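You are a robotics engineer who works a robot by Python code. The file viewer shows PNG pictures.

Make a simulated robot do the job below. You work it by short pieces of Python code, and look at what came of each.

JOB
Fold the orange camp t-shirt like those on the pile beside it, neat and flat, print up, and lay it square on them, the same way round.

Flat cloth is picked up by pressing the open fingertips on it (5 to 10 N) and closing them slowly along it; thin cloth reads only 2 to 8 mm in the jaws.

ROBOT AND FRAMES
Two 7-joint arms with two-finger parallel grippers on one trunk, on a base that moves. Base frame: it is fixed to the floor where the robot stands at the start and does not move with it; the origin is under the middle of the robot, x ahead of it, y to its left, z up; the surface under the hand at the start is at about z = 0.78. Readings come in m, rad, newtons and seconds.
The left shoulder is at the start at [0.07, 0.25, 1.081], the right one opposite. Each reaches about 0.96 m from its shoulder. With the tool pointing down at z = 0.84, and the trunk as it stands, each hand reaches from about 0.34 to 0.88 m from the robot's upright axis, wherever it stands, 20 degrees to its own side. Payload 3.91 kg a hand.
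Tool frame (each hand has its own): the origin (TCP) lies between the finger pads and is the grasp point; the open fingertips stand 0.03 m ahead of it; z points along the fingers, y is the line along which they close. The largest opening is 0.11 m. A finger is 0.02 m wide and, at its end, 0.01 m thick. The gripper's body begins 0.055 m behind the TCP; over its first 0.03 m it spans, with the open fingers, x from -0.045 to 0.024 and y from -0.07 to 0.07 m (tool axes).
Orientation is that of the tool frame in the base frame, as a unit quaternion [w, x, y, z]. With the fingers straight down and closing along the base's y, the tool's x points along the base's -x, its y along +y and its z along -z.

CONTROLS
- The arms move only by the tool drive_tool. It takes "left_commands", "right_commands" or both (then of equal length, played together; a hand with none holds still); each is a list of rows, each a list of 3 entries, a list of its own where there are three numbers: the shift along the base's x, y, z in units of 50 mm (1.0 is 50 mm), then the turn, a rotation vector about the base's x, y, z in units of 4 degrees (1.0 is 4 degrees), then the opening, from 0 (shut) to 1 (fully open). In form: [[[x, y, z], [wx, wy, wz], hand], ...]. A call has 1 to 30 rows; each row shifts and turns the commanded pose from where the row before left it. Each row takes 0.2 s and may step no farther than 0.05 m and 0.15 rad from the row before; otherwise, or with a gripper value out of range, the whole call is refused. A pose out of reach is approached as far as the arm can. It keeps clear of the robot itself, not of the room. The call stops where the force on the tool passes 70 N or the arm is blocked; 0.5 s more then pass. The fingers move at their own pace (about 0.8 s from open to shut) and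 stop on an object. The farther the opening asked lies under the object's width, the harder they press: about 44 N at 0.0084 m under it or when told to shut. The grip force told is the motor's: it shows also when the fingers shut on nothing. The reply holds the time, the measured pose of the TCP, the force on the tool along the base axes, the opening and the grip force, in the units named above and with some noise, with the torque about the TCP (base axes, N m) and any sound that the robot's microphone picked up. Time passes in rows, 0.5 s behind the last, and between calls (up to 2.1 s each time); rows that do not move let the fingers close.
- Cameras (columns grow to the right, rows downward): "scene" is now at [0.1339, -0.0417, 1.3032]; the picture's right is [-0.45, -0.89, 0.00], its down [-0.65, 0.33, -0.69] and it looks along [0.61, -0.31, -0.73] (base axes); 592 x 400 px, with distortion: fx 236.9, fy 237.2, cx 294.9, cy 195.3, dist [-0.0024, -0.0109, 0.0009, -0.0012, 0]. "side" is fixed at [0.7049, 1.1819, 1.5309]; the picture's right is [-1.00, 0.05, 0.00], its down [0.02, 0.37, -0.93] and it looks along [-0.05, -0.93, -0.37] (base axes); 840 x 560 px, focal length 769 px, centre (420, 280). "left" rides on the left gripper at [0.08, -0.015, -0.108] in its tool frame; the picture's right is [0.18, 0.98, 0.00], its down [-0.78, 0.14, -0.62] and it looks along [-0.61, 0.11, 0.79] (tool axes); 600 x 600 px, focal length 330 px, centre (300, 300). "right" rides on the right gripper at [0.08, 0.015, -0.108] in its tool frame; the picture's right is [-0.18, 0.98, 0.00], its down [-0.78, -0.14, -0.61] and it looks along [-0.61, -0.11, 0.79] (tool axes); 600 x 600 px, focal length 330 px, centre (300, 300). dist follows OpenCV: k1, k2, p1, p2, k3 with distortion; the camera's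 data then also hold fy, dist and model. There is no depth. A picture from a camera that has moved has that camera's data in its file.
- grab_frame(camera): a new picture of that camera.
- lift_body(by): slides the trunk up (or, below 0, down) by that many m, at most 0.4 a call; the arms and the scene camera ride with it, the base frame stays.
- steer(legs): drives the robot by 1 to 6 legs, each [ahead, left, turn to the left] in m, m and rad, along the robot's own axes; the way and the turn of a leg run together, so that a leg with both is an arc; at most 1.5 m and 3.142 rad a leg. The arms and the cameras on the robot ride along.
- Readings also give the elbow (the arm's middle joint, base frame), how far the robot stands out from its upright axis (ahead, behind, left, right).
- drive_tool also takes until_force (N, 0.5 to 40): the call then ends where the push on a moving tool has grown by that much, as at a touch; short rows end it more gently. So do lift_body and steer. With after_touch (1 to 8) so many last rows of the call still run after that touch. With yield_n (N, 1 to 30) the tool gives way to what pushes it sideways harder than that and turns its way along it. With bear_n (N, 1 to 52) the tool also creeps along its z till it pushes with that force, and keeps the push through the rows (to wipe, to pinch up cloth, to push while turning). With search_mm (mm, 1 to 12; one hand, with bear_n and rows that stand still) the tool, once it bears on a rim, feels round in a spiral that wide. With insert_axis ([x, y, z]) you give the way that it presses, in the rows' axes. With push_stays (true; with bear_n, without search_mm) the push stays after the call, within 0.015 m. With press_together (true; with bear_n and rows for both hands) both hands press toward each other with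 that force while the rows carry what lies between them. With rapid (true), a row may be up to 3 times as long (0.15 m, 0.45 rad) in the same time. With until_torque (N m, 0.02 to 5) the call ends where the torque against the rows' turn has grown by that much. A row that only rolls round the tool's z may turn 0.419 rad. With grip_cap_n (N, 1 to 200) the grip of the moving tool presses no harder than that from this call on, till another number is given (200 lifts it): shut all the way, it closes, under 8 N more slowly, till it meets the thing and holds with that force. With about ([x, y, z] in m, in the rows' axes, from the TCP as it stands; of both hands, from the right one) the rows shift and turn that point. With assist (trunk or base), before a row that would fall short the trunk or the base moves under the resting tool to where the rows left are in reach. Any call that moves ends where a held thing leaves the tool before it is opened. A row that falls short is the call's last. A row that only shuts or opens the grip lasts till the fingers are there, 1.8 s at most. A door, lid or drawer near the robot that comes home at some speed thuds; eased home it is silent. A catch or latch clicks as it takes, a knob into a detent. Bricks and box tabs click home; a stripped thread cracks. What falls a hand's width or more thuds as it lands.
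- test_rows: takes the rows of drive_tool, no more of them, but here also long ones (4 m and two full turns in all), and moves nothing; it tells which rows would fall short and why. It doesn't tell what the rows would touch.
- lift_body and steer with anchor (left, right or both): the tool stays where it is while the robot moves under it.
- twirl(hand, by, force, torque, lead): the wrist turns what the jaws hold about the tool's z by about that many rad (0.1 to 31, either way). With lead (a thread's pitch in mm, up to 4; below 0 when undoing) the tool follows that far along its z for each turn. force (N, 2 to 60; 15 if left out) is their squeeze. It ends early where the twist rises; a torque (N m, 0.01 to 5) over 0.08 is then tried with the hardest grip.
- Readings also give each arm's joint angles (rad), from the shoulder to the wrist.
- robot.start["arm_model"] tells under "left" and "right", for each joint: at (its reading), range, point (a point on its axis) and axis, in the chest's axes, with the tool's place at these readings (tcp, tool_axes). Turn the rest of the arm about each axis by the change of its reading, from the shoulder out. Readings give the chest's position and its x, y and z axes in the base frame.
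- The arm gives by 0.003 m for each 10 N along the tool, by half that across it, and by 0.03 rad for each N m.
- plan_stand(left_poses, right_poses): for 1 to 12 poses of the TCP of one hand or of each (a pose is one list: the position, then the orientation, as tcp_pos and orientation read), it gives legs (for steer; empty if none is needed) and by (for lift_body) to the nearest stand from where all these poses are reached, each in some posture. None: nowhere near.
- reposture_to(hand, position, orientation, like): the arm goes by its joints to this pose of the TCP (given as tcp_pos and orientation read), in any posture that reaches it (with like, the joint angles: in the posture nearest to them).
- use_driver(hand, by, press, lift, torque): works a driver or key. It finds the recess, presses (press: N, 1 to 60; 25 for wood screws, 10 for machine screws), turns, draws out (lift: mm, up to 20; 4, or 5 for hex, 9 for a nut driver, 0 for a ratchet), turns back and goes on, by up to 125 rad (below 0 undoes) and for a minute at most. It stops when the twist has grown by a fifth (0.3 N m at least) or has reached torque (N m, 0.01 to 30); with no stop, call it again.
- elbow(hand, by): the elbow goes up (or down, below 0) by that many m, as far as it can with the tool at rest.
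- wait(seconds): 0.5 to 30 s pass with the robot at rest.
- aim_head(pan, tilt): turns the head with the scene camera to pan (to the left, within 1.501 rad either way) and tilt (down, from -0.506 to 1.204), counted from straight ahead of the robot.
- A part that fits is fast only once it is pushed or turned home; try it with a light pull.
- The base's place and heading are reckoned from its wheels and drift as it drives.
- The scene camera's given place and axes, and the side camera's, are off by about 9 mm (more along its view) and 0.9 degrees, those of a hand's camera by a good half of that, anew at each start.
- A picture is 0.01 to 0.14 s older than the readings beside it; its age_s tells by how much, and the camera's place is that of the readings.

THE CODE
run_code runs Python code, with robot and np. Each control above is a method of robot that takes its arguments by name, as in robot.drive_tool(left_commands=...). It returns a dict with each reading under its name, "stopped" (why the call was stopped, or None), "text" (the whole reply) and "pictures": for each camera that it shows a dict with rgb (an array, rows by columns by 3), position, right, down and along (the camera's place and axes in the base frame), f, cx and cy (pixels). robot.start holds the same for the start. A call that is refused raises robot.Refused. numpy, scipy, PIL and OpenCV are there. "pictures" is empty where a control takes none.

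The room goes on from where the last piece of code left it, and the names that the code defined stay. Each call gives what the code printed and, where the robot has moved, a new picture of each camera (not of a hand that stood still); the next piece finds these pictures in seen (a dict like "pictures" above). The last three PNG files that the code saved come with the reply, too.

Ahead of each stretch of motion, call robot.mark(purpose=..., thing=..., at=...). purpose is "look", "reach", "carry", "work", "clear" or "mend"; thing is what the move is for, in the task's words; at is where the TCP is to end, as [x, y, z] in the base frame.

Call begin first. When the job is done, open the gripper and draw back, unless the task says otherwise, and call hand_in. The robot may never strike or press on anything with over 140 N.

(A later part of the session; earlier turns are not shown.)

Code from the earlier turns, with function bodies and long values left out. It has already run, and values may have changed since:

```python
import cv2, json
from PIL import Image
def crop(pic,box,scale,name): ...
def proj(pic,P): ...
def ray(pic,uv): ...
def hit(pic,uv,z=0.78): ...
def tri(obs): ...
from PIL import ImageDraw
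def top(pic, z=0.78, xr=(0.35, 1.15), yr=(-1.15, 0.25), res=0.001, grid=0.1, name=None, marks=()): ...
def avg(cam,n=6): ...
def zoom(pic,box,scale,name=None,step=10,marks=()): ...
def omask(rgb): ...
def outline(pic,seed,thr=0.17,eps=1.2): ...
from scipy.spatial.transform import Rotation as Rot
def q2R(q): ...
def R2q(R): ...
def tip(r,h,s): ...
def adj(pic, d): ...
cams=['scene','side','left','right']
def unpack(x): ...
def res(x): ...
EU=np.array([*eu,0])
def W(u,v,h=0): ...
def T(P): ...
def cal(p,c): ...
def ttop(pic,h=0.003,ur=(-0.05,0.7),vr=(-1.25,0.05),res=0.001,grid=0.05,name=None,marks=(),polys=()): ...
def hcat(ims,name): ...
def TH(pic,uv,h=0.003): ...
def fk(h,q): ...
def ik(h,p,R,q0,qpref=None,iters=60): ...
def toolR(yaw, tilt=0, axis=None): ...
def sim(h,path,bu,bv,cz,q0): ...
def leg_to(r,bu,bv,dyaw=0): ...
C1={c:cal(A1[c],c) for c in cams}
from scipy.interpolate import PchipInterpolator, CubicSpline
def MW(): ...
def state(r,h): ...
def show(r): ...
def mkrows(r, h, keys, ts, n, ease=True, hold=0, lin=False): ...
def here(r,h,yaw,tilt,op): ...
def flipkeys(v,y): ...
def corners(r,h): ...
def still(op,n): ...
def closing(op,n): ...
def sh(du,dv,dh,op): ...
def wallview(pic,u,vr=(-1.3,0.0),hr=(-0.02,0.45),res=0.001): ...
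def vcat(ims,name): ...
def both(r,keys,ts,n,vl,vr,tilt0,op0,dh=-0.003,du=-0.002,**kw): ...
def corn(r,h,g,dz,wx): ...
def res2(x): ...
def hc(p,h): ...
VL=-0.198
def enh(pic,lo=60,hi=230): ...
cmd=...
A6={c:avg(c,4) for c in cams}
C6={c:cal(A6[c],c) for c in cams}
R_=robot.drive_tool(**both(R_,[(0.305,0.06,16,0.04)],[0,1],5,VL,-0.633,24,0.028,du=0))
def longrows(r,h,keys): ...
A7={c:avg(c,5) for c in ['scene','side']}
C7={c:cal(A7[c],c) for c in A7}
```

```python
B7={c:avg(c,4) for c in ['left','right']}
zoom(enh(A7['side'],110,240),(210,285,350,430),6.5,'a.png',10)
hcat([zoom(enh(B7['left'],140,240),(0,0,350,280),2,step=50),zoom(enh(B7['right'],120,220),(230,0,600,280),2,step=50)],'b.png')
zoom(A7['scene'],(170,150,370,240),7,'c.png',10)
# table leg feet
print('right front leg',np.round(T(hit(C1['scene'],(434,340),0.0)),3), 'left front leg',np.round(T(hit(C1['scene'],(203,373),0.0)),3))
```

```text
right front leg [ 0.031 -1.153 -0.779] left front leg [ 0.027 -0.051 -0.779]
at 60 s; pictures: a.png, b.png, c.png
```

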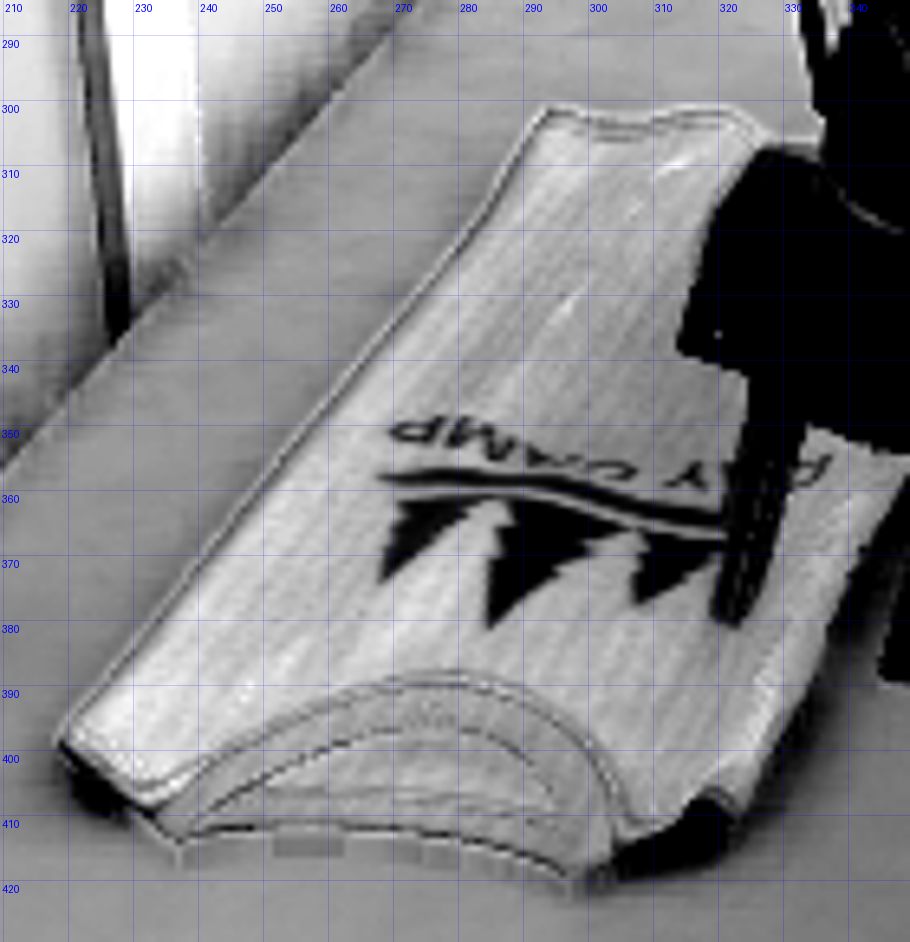

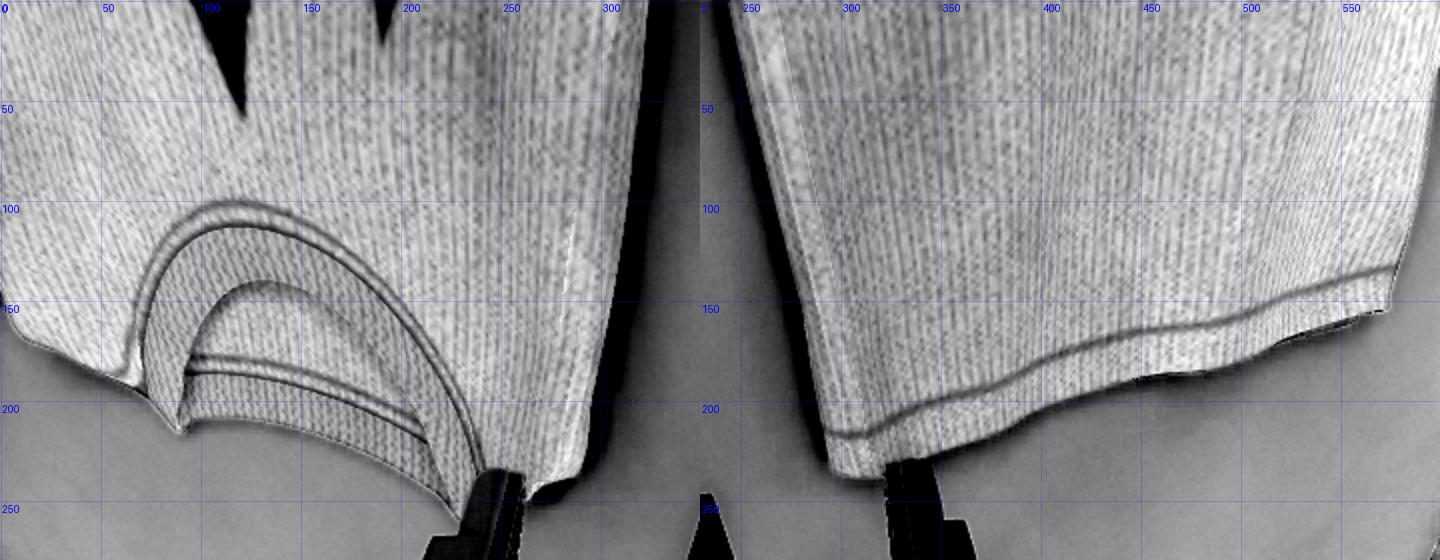

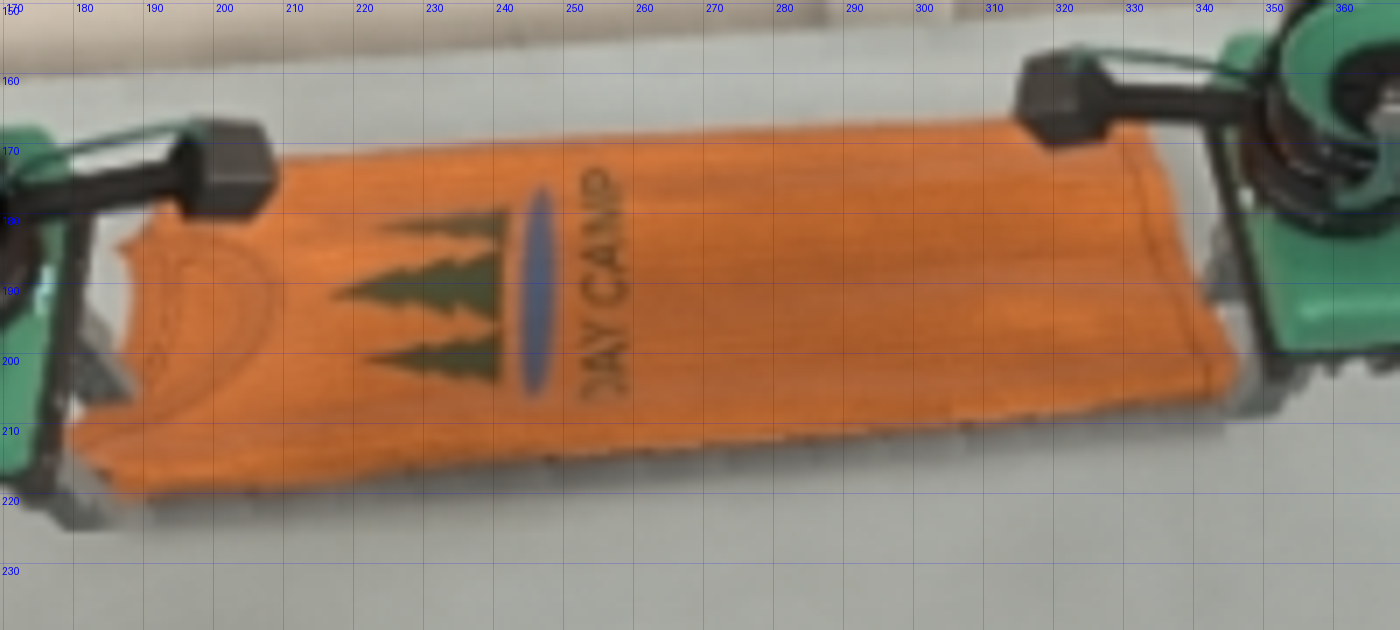

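```python
def handpts(h):
    P=[]
    for x in(-0.045,0.024):
        for y in np.linspace(-0.07,0.07,8):
            for z in(-0.055,-0.085,-0.11): P.append((x,y,z))
    cy=-0.015 if h=='left' else 0.015
    for x in(0.065,0.085,0.108):
        for y in(-0.022,0,0.022):
            for z in(-0.105,-0.125,-0.15): P.append((x,cy+y,z))
    for a in np.linspace(0,6.28,16):
        for z,r_ in((-0.12,0.045),(-0.14,0.045),(-0.16,0.055),(-0.19,0.065),(-0.22,0.055)): P.append((r_*np.cos(a),r_*np.sin(a),z))
    return np.array(P)
def check(r,L,Rr):
    st={h:[np.array(r[h+'_tcp_pos']),q2R(r[h+'_orientation'])] for h in('left','right')}; out=[]
    for a,b in zip(L,Rr):
        Q={}
        for h,row in(('left',a),('right',b)):
            st[h][0]=st[h][0]+np.array(row[0])*0.05; st[h][1]=Rot.from_rotvec(np.array(row[1])*np.radians(4))*st[h][1]
            Q[h]=T(st[h][0]+st[h][1].apply(handpts(h)))
        out.append((np.linalg.norm(Q['left'][:,None]-Q['right'][None],axis=-1).min(),max(Q['left'][:,0].max(),Q['right'][:,0].max())))
    out=np.array(out); print('min hand gap %.3f, max u %.3f'%(out[:,0].min(),out[:,1].max())); return out
VM=-0.405
Lr=mkrows(R_,'left',[here(R_,'left',90,16,0.04),(0.40,-0.27,0.075,-45,3,0.05),(0.485,-0.385,0.065,-160,0,0.052),(0.502,VM,0.04,-180,0,0.052)],[0,0.48,0.85,1],28)
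Rr=mkrows(R_,'right',[here(R_,'right',-90,16,0.04),(0.305,-0.55,0.07,-135,10,0.05),(0.325,-0.43,0.06,-173,6,0.052),(0.337,VM,0.037,-180,6,0.052)],[0,0.48,0.85,1],28)
check(R_,Lr,Rr)
tr=robot.test_rows(left_commands=Lr,right_commands=Rr); print(tr['text'])
print('overlap test:',robot.test_rows(left_commands=longrows(R_,'left',[(0.36,-0.22,0.08,0,5,0.05),(0.43,-0.29,0.08,-90,0,0.05),(0.46,VM,0.04,-180,0,0.05)]),right_commands=longrows(R_,'right',[(0.31,-0.58,0.08,-120,10,0.05),(0.32,-0.5,0.08,-150,0,0.05),(0.338,VM,0.04,-180,0,0.05)]))['text'])
```

```text
TOO FAST left 0.5304532706721774 0.3757364789896856
min hand gap 0.023, max u 0.610
every row is in reach
overlap test: left hand would fall short: row 3 (row 3: the arm would meet the other arm; short by 0.023 m and 0.297 rad; another posture of the arm reaches the last pose; with assist the robot looks for a place from which the rows are in reach)
right hand would fall short: row 3 (row 3: the arm would meet the other arm; short by 0.019 m and 0.105 rad; another posture of the arm reaches the last pose; with assist the robot looks for a place from which the rows are in reach)
at 60 s; pictures: scene, side
```

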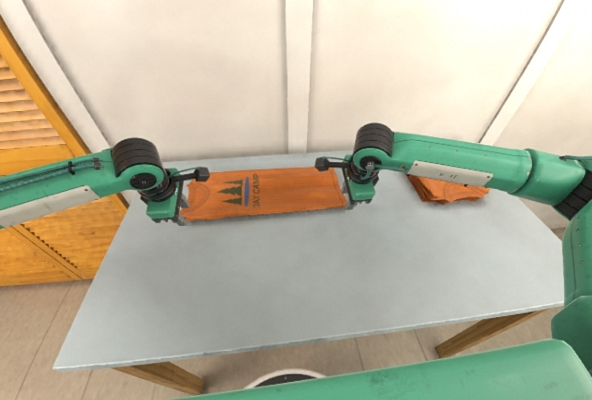

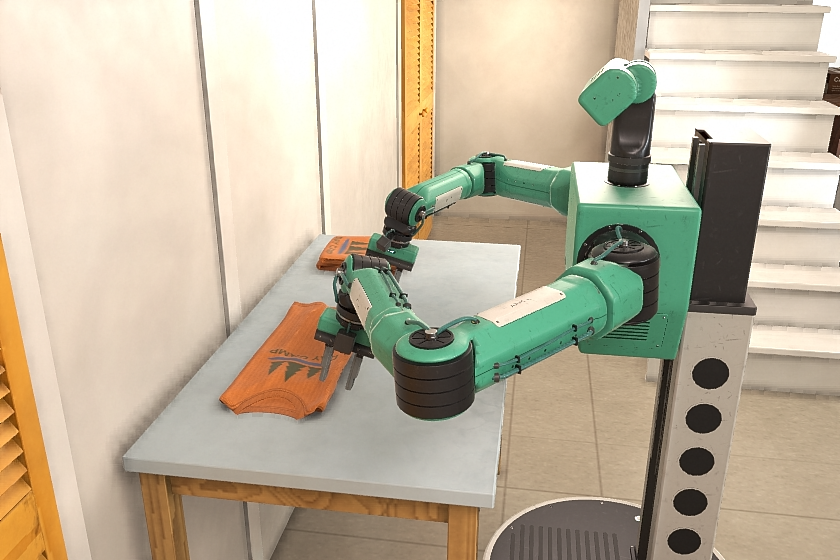

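```python
Lr=mkrows(R_,'left',[here(R_,'left',90,16,0.04),(0.40,-0.27,0.075,-45,3,0.05),(0.485,-0.385,0.065,-160,0,0.052),(0.502,VM,0.04,-180,0,0.052)],[0,0.48,0.85,1],30)
Rr=mkrows(R_,'right',[here(R_,'right',-90,16,0.04),(0.305,-0.55,0.07,-135,10,0.05),(0.325,-0.43,0.06,-173,6,0.052),(0.337,VM,0.037,-180,6,0.052)],[0,0.48,0.85,1],30)
robot.mark(purpose='reach',thing='orange camp t-shirt',at=W(0.502,VM,0.04).tolist())
R_=robot.drive_tool(left_commands=Lr,right_commands=Rr,rapid=True); show(R_)
A8={c:avg(c,4) for c in cams}
hcat([ttop(hc(A8['left'],'left'),h=0.016,ur=(0.3,0.6),vr=(-0.53,-0.28),res=0.0004,grid=0.02,marks=[T(c) for c in corners(R_,'left')]),ttop(hc(A8['right'],'right'),h=0.013,ur=(0.26,0.56),vr=(-0.53,-0.28),res=0.0004,grid=0.02,marks=[T(c) for c in corners(R_,'right')])],'a.png')
```

```text
TOO FAST left 0.49801025369244917 0.35093558102843697
t 66.6 stopped None
left tip [ 0.5014 -0.4052  0.0399] x [1. 0. 0.] z [ 0.  0. -1.] w 0.0509 g 0.1 F [0.2 0.  0.7] M [-0.02  0.08 -0.04] q [ 1.54  0.06 -1.62  0.83  1.58 -1.51 -2.38] elb [ 0.22 -0.16  0.28]
right tip [ 0.3366 -0.4057  0.0364] x [0.99 0.   0.1 ] z [ 0.1  -0.01 -0.99] w 0.051 g 0.0 F [ 0.3  0.3 -0.5] M [-0.03  0.04  0.  ] q [ 1.38  0.27 -1.43  1.62 -1.86  1.64  1.32] elb [ 0.2  -0.76  0.23]
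chest [-0.248 -0.42   0.298]
["left joints allow a turn about the tool's z of: [0.524, -5.411]", "right joints allow a turn about the tool's z of: [1.745, -4.363]"]
at 67 s; pictures: scene, right, left, side, a.png
```

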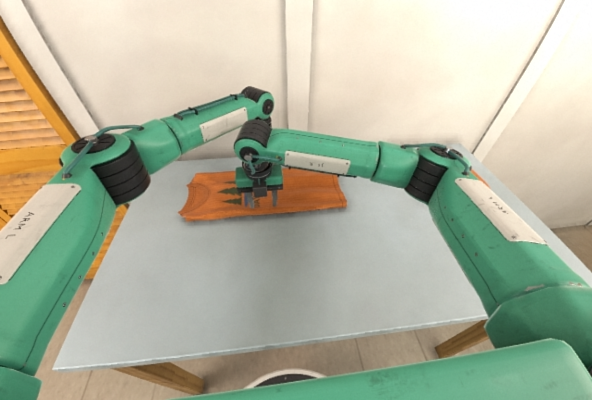

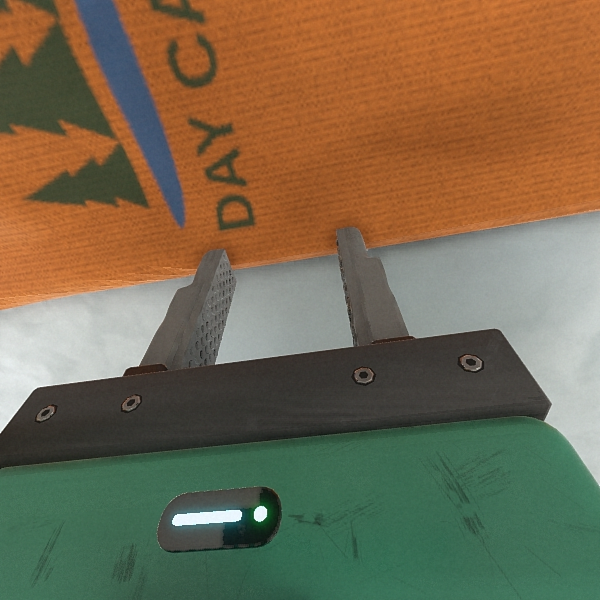

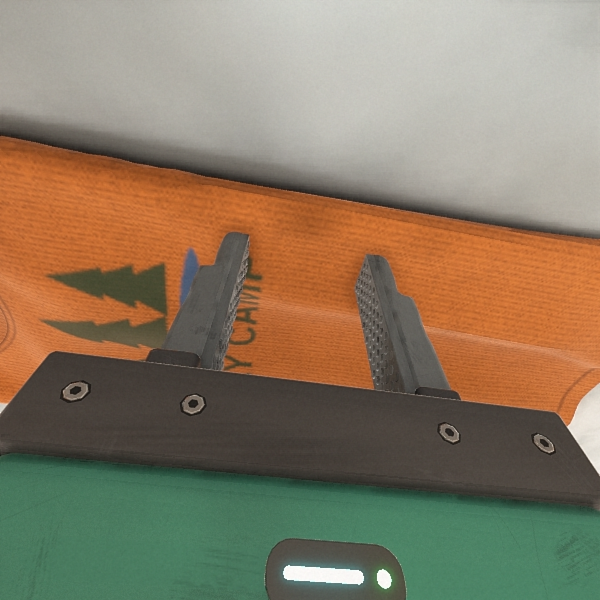

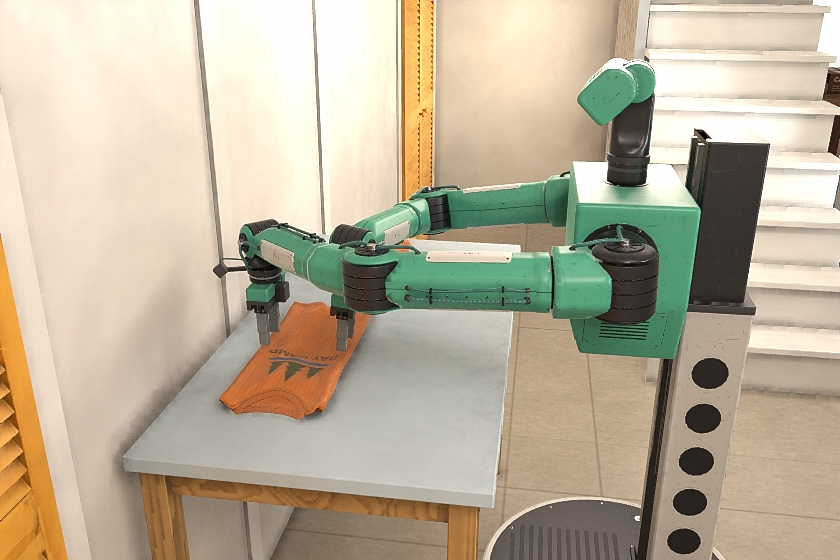

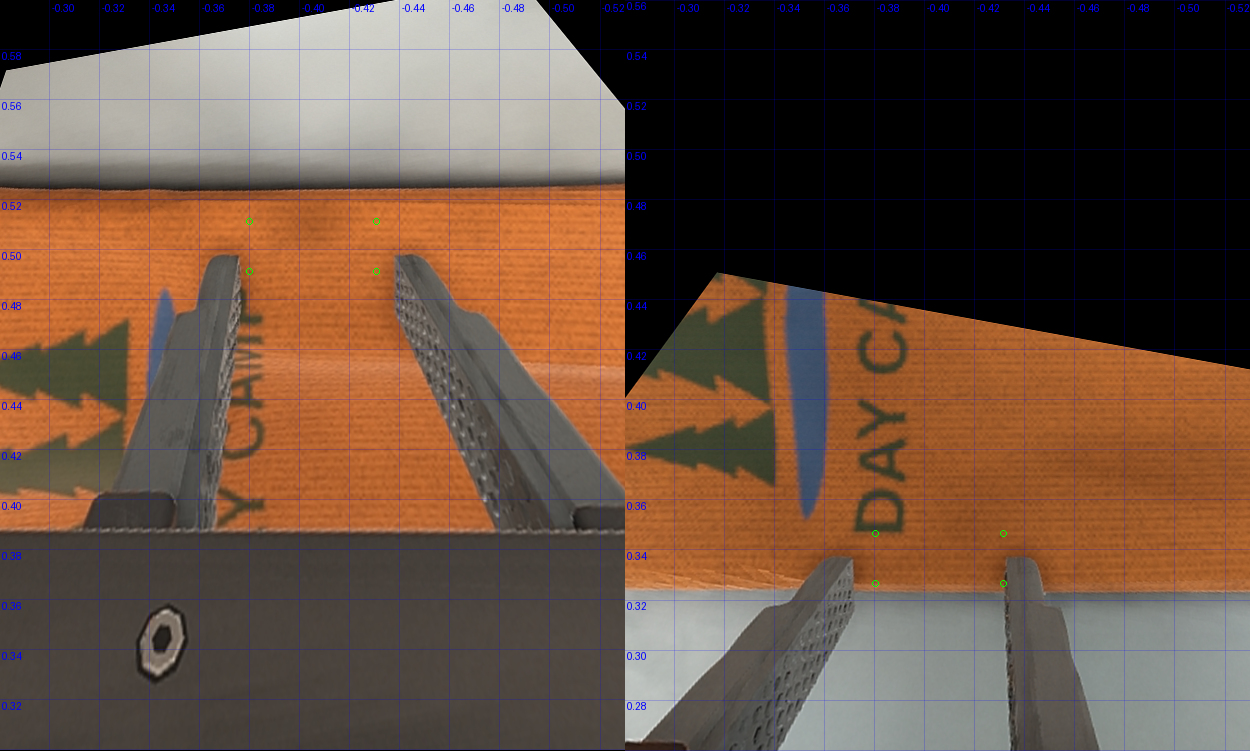

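```python
Lr=mkrows(R_,'left',[here(R_,'left',-180,0,0.052),(0.504,-0.401,0.019,-180,0,0.052)],[0,1],5)
Rr=mkrows(R_,'right',[here(R_,'right',-180,6,0.052),(0.339,-0.4065,0.016,-180,6,0.052)],[0,1],5)
R_=robot.drive_tool(left_commands=Lr,right_commands=Rr); show(R_)
R_=robot.drive_tool(left_commands=still(0.052,8),right_commands=still(0.052,8),bear_n=8); show(R_)
```

```text
t 68.7 stopped None
left tip [ 0.5035 -0.3994  0.0195] x [1. 0. 0.] z [ 0.  0. -1.] w 0.0509 g 0.0 F [ 0.3 -0.   0.4] M [-0.02  0.08 -0.04] q [ 1.51  0.06 -1.62  0.82  1.56 -1.49 -2.39] elb [ 0.21 -0.16  0.27]
right tip [ 0.3389 -0.4062  0.0168] x [0.99 0.   0.1 ] z [ 0.1   0.   -0.99] w 0.051 g 0.1 F [-0.1  0.3 -0.7] M [-0.03 -0.01 -0.01] q [ 1.35  0.28 -1.45  1.61 -1.88  1.61  1.31] elb [ 0.2  -0.76  0.22]
chest [-0.248 -0.42   0.298]
["left joints allow a turn about the tool's z of: [0.524, -5.411]", "right joints allow a turn about the tool's z of: [1.92, -4.363]"]
t 70.5 stopped None
left tip [ 0.5036 -0.4006  0.0113] x [1. 0. 0.] z [ 0.  0. -1.] w 0.0508 g 0.1 F [-1.3  1.2  9.9] M [-0.    0.06 -0.06] q [ 1.5   0.06 -1.62  0.8   1.55 -1.48 -2.4 ] elb [ 0.21 -0.17  0.27]
right tip [ 0.34   -0.4063  0.0063] x [1.  0.  0.1] z [ 0.1  0.  -1. ] w 0.0512 g 0.1 F [-1.3 -0.4  7.3] M [-0.18  0.05 -0.01] q [ 1.34  0.27 -1.46  1.59 -1.89  1.6   1.3 ] elb [ 0.2  -0.76  0.21]
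chest [-0.25  -0.42   0.298]
["left joints allow a turn about the tool's z of: [0.524, -5.411]", "right joints allow a turn about the tool's z of: [1.92, -4.363]"]
at 71 s; pictures: scene, right, left, side
```

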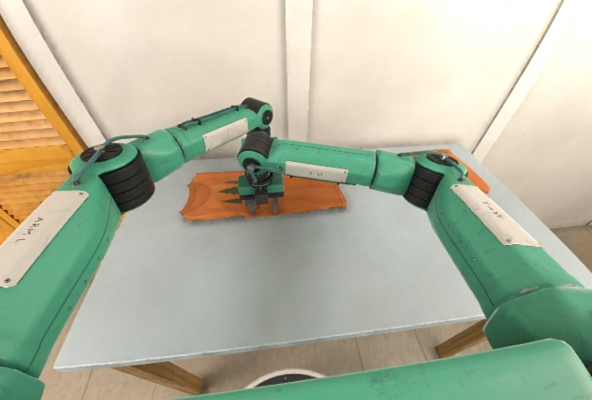

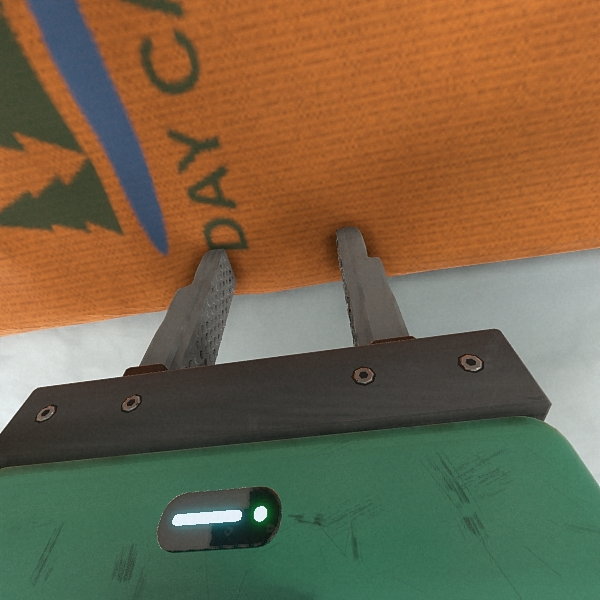

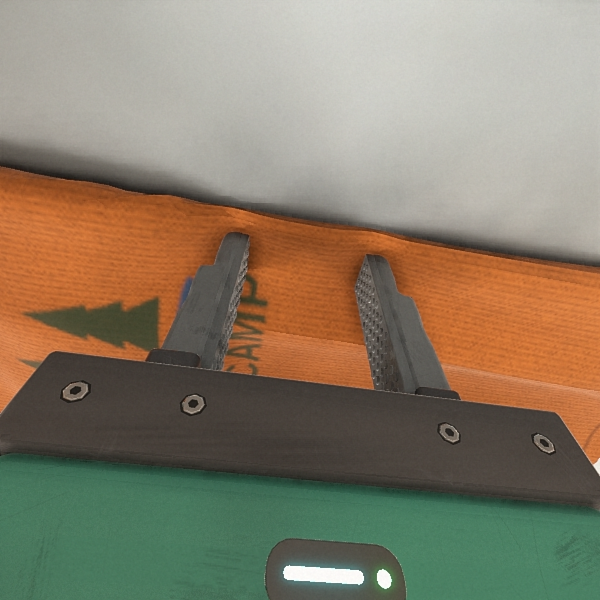

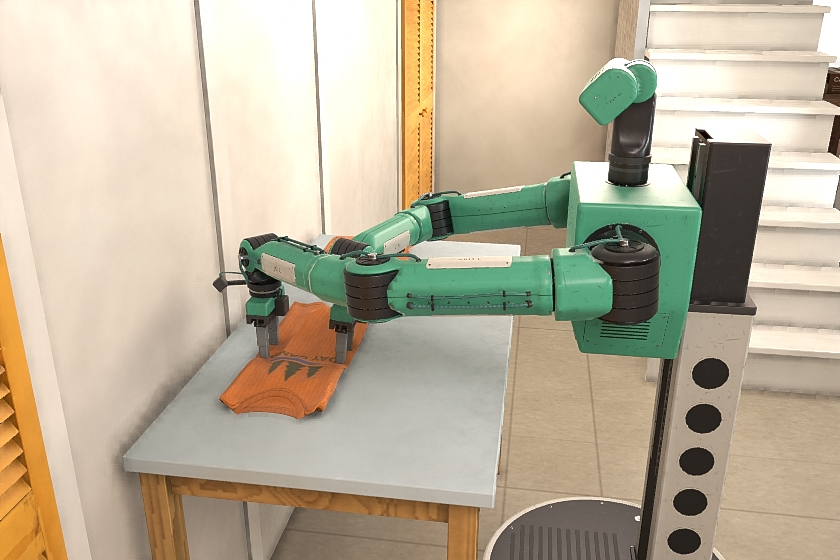

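```python
robot.mark(purpose='work',thing='orange camp t-shirt',at=W(0.504,-0.401,0.041).tolist())
rows=[sh(0,0,0,w) for w in (0.046,0.040,0.034,0.028,0.022,0.016,0)]+still(0,2)
R_=robot.drive_tool(left_commands=rows,right_commands=rows,bear_n=8); show(R_)
```

```text
t 77.7 stopped None
left tip [ 0.5038 -0.401   0.0118] x [ 1.   -0.    0.01] z [ 0.01 -0.   -1.  ] w 0.0084 g 10.3 F [ 0.9 -0.5  8.8] M [-0.08  0.   -0.05] q [ 1.49  0.06 -1.61  0.8   1.54 -1.48 -2.4 ] elb [ 0.21 -0.17  0.27]
right tip [ 0.3403 -0.4061  0.0065] x [ 0.99 -0.    0.11] z [ 0.11  0.   -0.99] w 0.008 g 10.0 F [-1.2 -0.2  7.9] M [-0.09  0.02  0.  ] q [ 1.34  0.27 -1.46  1.6  -1.9   1.59  1.3 ] elb [ 0.2  -0.76  0.21]
chest [-0.25  -0.421  0.298]
["left joints allow a turn about the tool's z of: [0.524, -5.411]", "right joints allow a turn about the tool's z of: [1.92, -4.363]"]
at 78 s; pictures: scene, right, left, side
```

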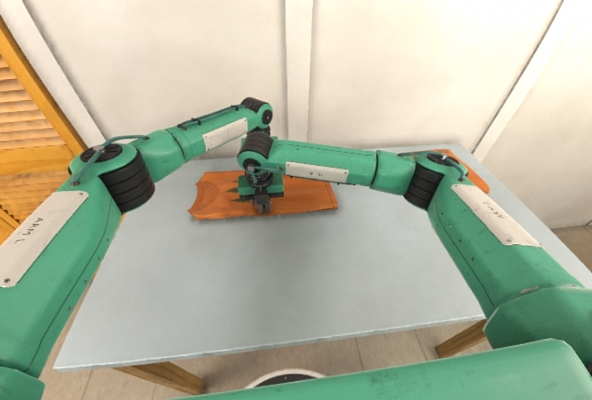

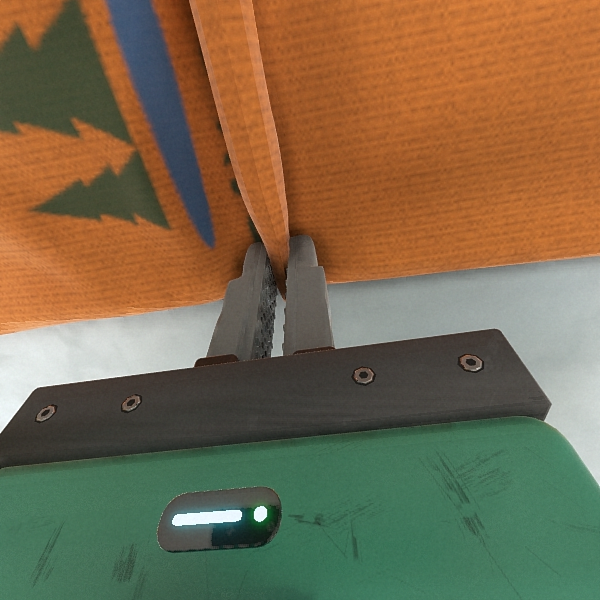

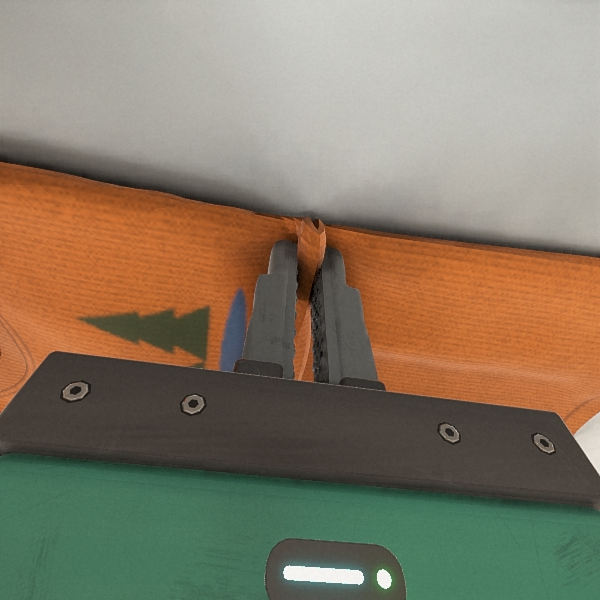

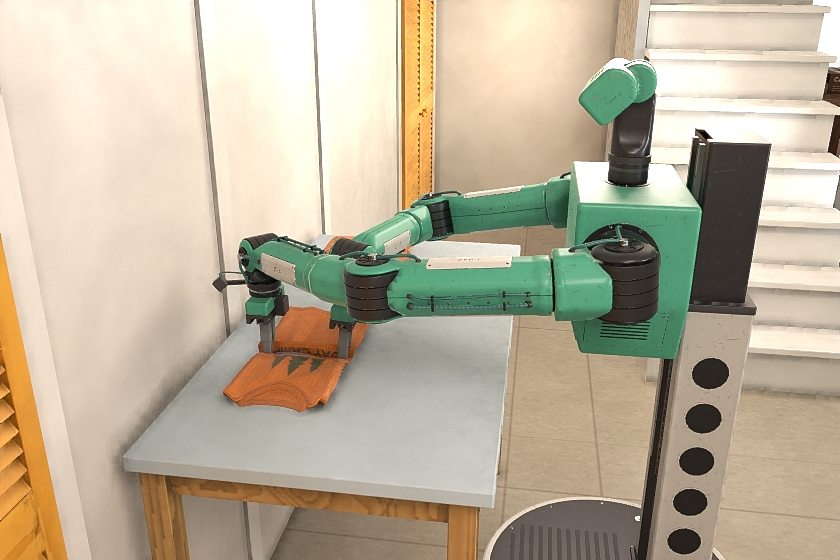

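```python
pL,RL=state(R_,'left'); pR,RR=state(R_,'right')
C_0=(pL+pR)/2; OFF={'left':pL-C_0,'right':pR-C_0}; ROT0={'left':toolR(-180,0),'right':toolR(-180,6)}
print(C_0,OFF)
def pairpose(h,k):
    # k: u,v,h of the middle between the fingertips, turn (deg, ccw), tilt about table v (deg, + = fingers toward the wall), opening
    G=Rot.from_rotvec(np.array([0,-1.,0])*np.radians(k[4])).as_matrix()@Rot.from_euler('z',k[3],degrees=True).as_matrix()
    R=MW()@G@ROT0[h]; p=np.array(k[:3])+G@OFF[h]
    return W(*p)-0.03*R[:,2],R
def pair(r,keys,ts,n,ease=0.75,hold=0):
    K=np.array(keys,float); s=np.arange(n+1)/n; s=s-np.sin(2*np.pi*s)/(2*np.pi)*ease
    X=PchipInterpolator(ts,K)(s); out={}
    for h in('left','right'):
        PR=[pairpose(h,x) for x in X]; Ps=[a for a,b in PR]; Rs=[b for a,b in PR]
        dP=np.array(r[h+'_tcp_pos'])-Ps[0]; dR=Rot.from_matrix(q2R(r[h+'_orientation']).as_matrix()@Rs[0].T).as_rotvec()
        if np.linalg.norm(dP)>0.006 or np.linalg.norm(dR)>0.03: print('start differs',h,np.round(dP,4),np.round(dR,3))
        Ps=[p+dP*(1-t) for p,t in zip(Ps,s)]; Rs=[Rot.from_rotvec(dR*(1-t)).as_matrix()@R for R,t in zip(Rs,s)]
        rows=[[((Ps[i]-Ps[i-1])/0.05).tolist(),(Rot.from_matrix(Rs[i]@Rs[i-1].T).as_rotvec()/np.radians(4)).tolist(),float(np.clip(X[i,5]/0.11,0,1))] for i in range(1,n+1)]
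        rows+=[[[0,0,0],[0,0,0],rows[-1][2]]]*hold
        mx=max(np.linalg.norm(a[0]) for a in rows);mr=max(np.linalg.norm(a[1]) for a in rows)*np.radians(4)
        if mx>1 or mr>0.15: print('TOO FAST',h,mx,mr)
        out[h+'_commands']=rows
    return out
K0=[*C_0,0,0,0]; K1=[C_0[0]-0.012,C_0[1],0.275,0,0,0]
cmd=pair(R_,[K0,K1],[0,1],18)
tr=robot.test_rows(**cmd); print(tr['text'])
if 'every row' in tr['text']:
    robot.mark(purpose='work',thing='orange camp t-shirt',at=pairpose('left',K1)[0].tolist())
    R_=robot.drive_tool(**cmd); show(R_)
```

```text
[ 0.4220683  -0.40356472  0.00915142] {'left': array([0.08173435, 0.00257108, 0.00261205]), 'right': array([-0.08173435, -0.00257108, -0.00261205])}
every row is in reach
t 82.3 stopped None
left tip [ 0.4921 -0.4004  0.273 ] x [ 1.    0.   -0.01] z [-0.01 -0.   -1.  ] w 0.0083 g 10.3 F [-0.1  0.2  0.1] M [-0.04  0.04 -0.06] q [ 1.83  0.01 -1.48  0.7   1.67 -1.83 -2.43] elb [ 0.2  -0.18  0.4 ]
right tip [ 0.3292 -0.4067  0.2683] x [ 1.  -0.   0.1] z [ 0.1   0.01 -0.99] w 0.008 g 9.5 F [ 0.1  0.3 -1.1] M [-0.02 -0.    0.  ] q [ 1.84  0.26 -1.42  1.53 -1.41  1.76  1.3 ] elb [ 0.19 -0.75  0.4 ]
chest [-0.248 -0.42   0.297]
["left joints allow a turn about the tool's z of: [0.524, -5.411]", "right joints allow a turn about the tool's z of: [1.745, -0.349]"]
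at 82 s; pictures: scene, right, left, side
```

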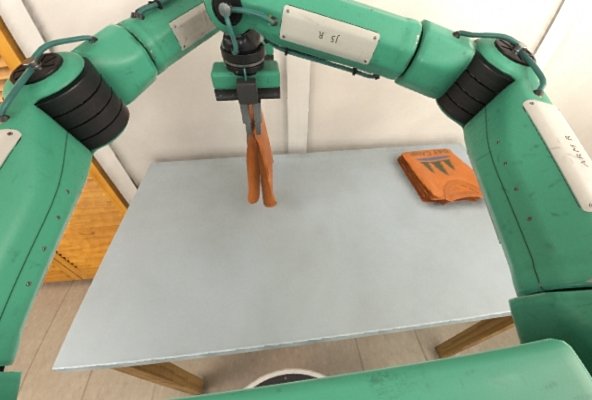

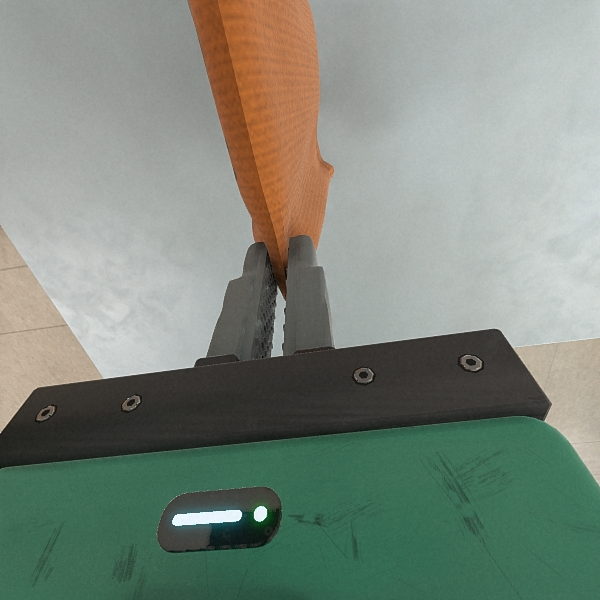

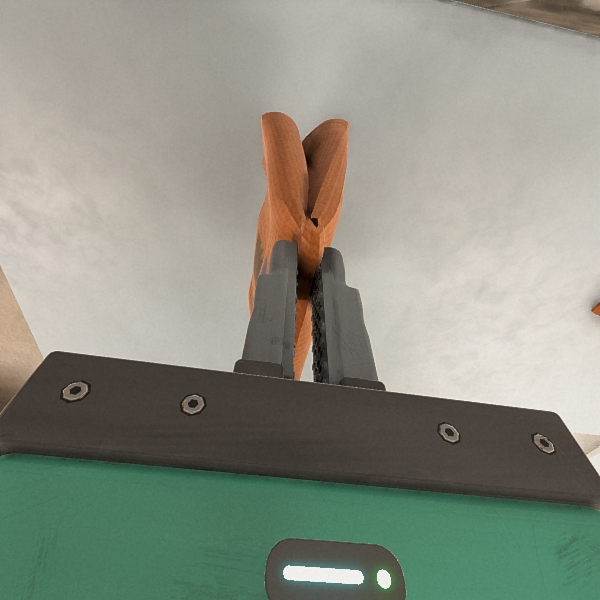

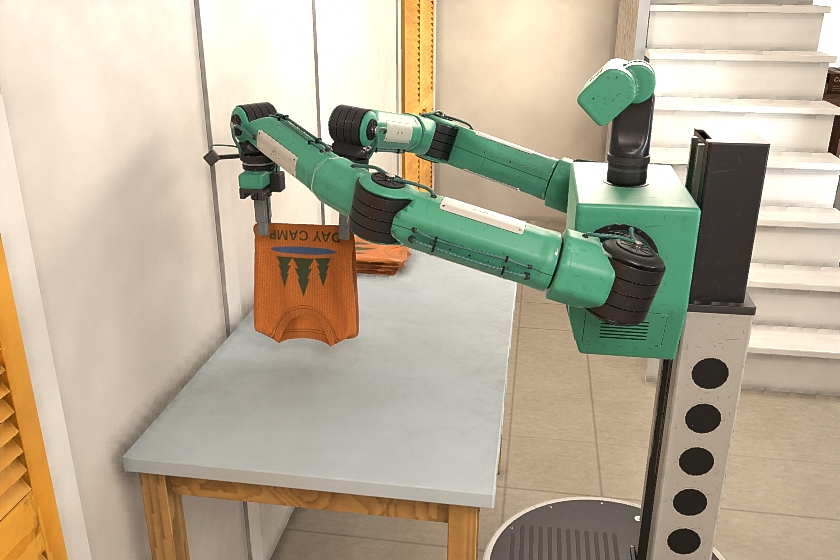

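```python
A9={c:avg(c,5) for c in cams}; C9={c:cal(A9[c],c) for c in cams}
def planeview(pic,f,ar,br,res=0.0005,grid=0.02):
    # f(a,b)->world; a to the right, b up
    As=np.arange(ar[0],ar[1],res*np.sign(ar[1]-ar[0]));Bs=np.arange(br[1],br[0],-res)
    B,A=np.meshgrid(Bs,As,indexing='ij'); uv,dz=proj(pic,f(A,B)); uv=uv-0.5; uv[dz<0.02]=-10
    im=Image.fromarray(cv2.remap(pic['rgb'],uv[...,0].astype(np.float32),uv[...,1].astype(np.float32),cv2.INTER_CUBIC));dr=ImageDraw.Draw(im,'RGBA')
    for a in np.arange(np.ceil(min(ar)/grid)*grid,max(ar),grid):
        c=abs(a-ar[0])/res; dr.line([(c,0),(c,im.height)],fill=(0,0,255,50)); dr.text((c+2,2),'%.2f'%a,fill=(0,0,255,255))
    for b in np.arange(np.ceil(br[0]/grid)*grid,br[1],grid):
        r=(br[1]-b)/res; dr.line([(0,r),(im.width,r)],fill=(0,0,255,50)); dr.text((2,r+2),'%.2f'%b,fill=(0,0,255,255))
    return im
hcat([planeview(C9['side'],lambda a,b:W(a,-0.39,b),(0.56,0.26),(-0.01,0.34)),planeview(C9['scene'],lambda a,b:W(0.315,a,b),(-0.3,-0.52),(-0.01,0.34))],'a.png')
hcat([ttop(C9['scene'],h=h_,ur=(0.25,0.62),vr=(-1.18,-0.84),res=0.0006,grid=0.02) for h_ in(0.002,0.033)],'b.png')
for uv in [(484,556),(640,502),(560,506)]: print([np.round(T(hit(C1['side'],uv,z)),3) for z in (0.2,0.25,0.3)])
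```

```text
[array([ 0.038, -0.516, -0.579]), array([ 0.035, -0.459, -0.529]), array([ 0.033, -0.402, -0.479])]
[array([-0.364, -0.791, -0.579]), array([-0.352, -0.724, -0.529]), array([-0.34 , -0.656, -0.479])]
[array([-0.15 , -0.74 , -0.579]), array([-0.145, -0.674, -0.529]), array([-0.141, -0.609, -0.479])]
at 83 s; pictures: a.png, b.png
```

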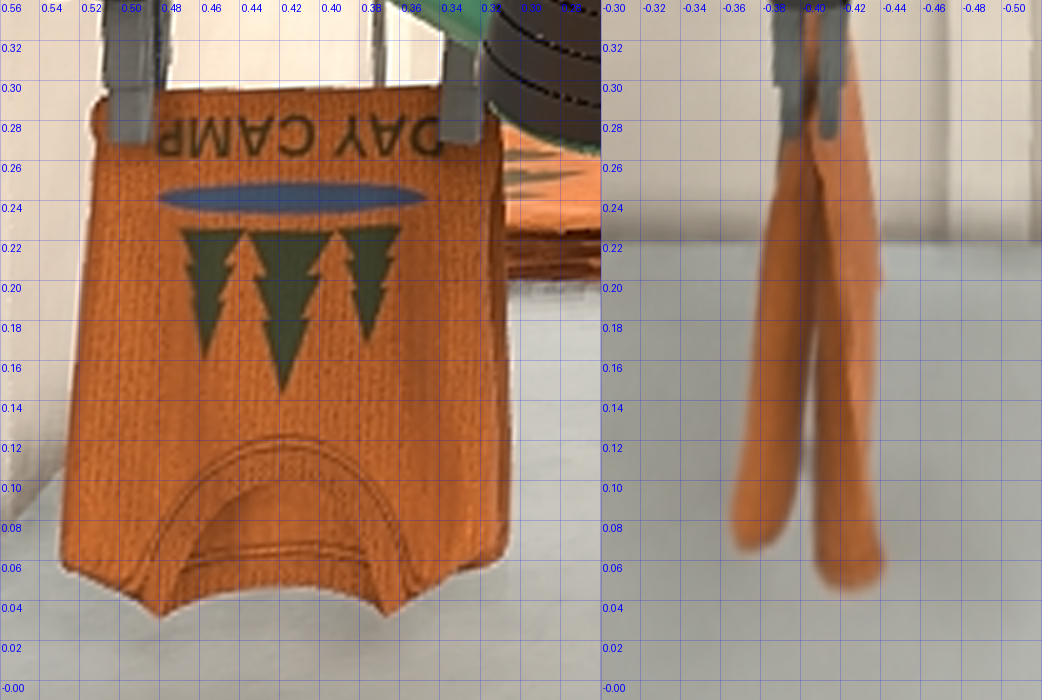

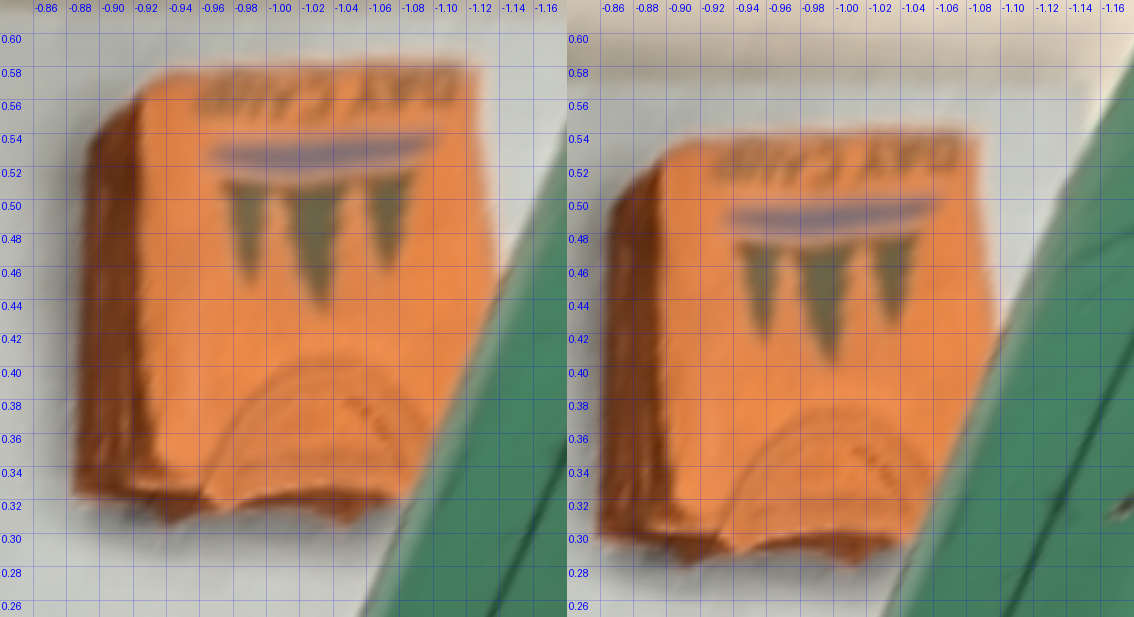

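```python
BU,BV,BY=-0.17,-0.72,np.radians(-18)
d=np.array([0.30-BU,-0.997-BV]); rel=np.array([[np.cos(BY),np.sin(BY)],[-np.sin(BY),np.cos(BY)]])@d
x,y,th=R_['robot x, y, heading']; b=T([x,y,0])[:2]; a=th-np.arctan2(EU[1],EU[0]); print(b,np.degrees(a),rel)
c=b+np.array([[np.cos(a),-np.sin(a)],[np.sin(a),np.cos(a)]])@rel
K1m=[*((state(R_,'left')[0]+state(R_,'right')[0])/2),0,0,0]
K2=[c[0],c[1],0.30,90+np.degrees(a-BY),0,0]; print(K2)
cmd=pair(R_,[K1m,K2],[0,1],24)
check(R_,cmd['left_commands'],cmd['right_commands'])
print(robot.test_rows(**cmd)['text'])
# the lay-down as it will stand to the base
def relkey(k):
    d=np.array([k[0]-BU,k[1]-BV]); ang=a-BY; c=b+np.array([[np.cos(ang),-np.sin(ang)],[np.sin(ang),np.cos(ang)]])@d
    return [c[0],c[1],k[2],k[3]+np.degrees(ang),k[4],k[5]]
def pairlong(r,keys):
    out={}
    for h in('left','right'):
        p0=np.array(r[h+'_tcp_pos']);R0=q2R(r[h+'_orientation']).as_matrix();rows=[]
        for k in keys:
            p,R=pairpose(h,k); rows.append([((p-p0)/0.05).tolist(),(Rot.from_matrix(R@R0.T).as_rotvec()/np.radians(4)).tolist(),k[5]/0.11]);p0,R0=p,R
        out[h+'_commands']=rows
    return out
ks=[[K1m[0]*.5+K2[0]*.5,K1m[1]*.5+K2[1]*.5,0.29,54,0,0],K2]+[relkey(k) for k in [(0.32,-0.997,0.26,90,-10,0),(0.45,-0.997,0.17,90,-15,0),(0.535,-0.997,0.055,90,-6,0),(0.545,-0.997,0.1,90,-4,0.03)]]
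print(robot.test_rows(**pairlong(R_,ks))['text'])
```

```text
[-0.25430083 -0.42186307] 0.099325531742292 [ 0.53259427 -0.11820467]
[np.float64(0.27849755131912174), np.float64(-0.53914427469151), 0.3, np.float64(108.0993255317423), 0, 0]
min hand gap 0.023, max u 0.600
every row is in reach
every row is in reach
at 83 s; pictures: scene, side
```

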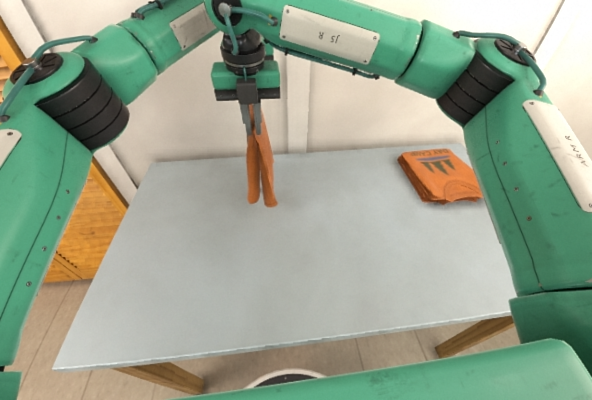

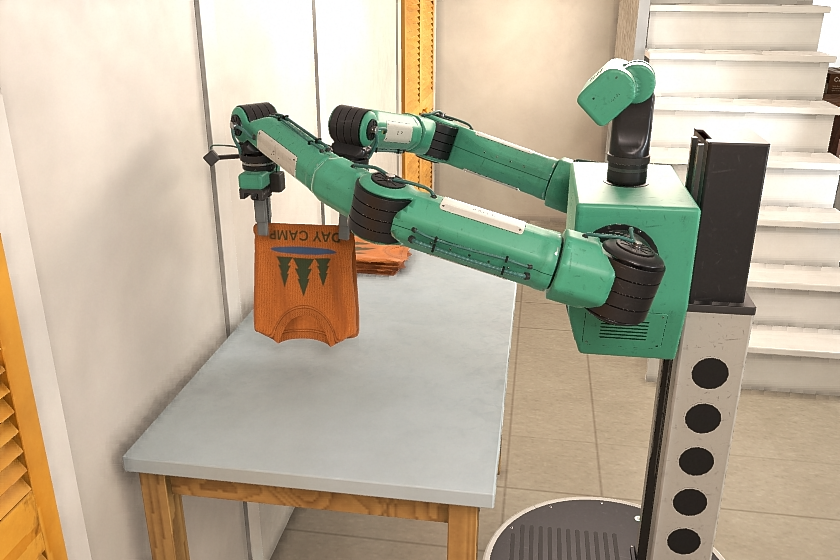

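```python
robot.mark(purpose='carry',thing='orange camp t-shirt',at=pairpose('left',[0.30,-0.997,0.30,90,0,0])[0].tolist())
R_=robot.drive_tool(**cmd); show(R_)
if R_['stopped'] is None and min(R_['left_gripper_width'],R_['right_gripper_width'])>0.006:
    leg=leg_to(R_,BU,BV,BY); print(leg)
    R_=robot.steer(legs=[leg]); show(R_); print(R_['robot x, y, heading'])
```

```text
t 89.1 stopped None
left tip [ 0.2502 -0.4629  0.3028] x [-0.31  0.95  0.01] z [-0.    0.01 -1.  ] w 0.008 g 8.5 F [-0.1  0.1  0. ] M [-0.01  0.02 -0.05] q [ 1.99  0.21 -1.48  1.59  1.98 -1.74  0.18] elb [ 0.18 -0.11  0.46]
right tip [ 0.3055 -0.6159  0.2964] x [-0.3   0.95  0.11] z [-0.03  0.11 -0.99] w 0.0076 g 8.5 F [ 0.5  0.7 -0.9] M [-0.09  0.06 -0.03] q [ 1.91  0.75 -1.46  1.7  -1.18  1.8  -0.84] elb [ 0.11 -0.93  0.4 ]
chest [-0.249 -0.421  0.298]
["left joints allow a turn about the tool's z of: [3.142, -3.316]", "right joints allow a turn about the tool's z of: [4.014, -2.094]"]
[0.13019865715571344, -0.28256470297485425, -0.31589282291917653]
t 91.6 stopped None
left tip [ 0.2926 -0.9123  0.3022] x [-0.01  1.    0.01] z [-0.    0.01 -1.  ] w 0.008 g 8.5 F [ 0.1 -0.4 -0.3] M [0.03 0.04 0.  ] q [ 1.98  0.21 -1.48  1.59  1.98 -1.74  0.18] elb [ 0.33 -0.55  0.46]
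right tip [ 0.2983 -1.0759  0.2969] x [0.   0.99 0.11] z [-0.    0.11 -0.99] w 0.0076 g 8.0 F [ 0.5 -0.1 -0.7] M [0.03 0.07 0.02] q [ 1.91  0.75 -1.46  1.7  -1.18  1.8  -0.84] elb [ 0.01 -1.31  0.4 ]
chest [-0.17  -0.72   0.298]
[0.2112, -0.4716, -0.521]
at 92 s; pictures: scene, right, left, side
```

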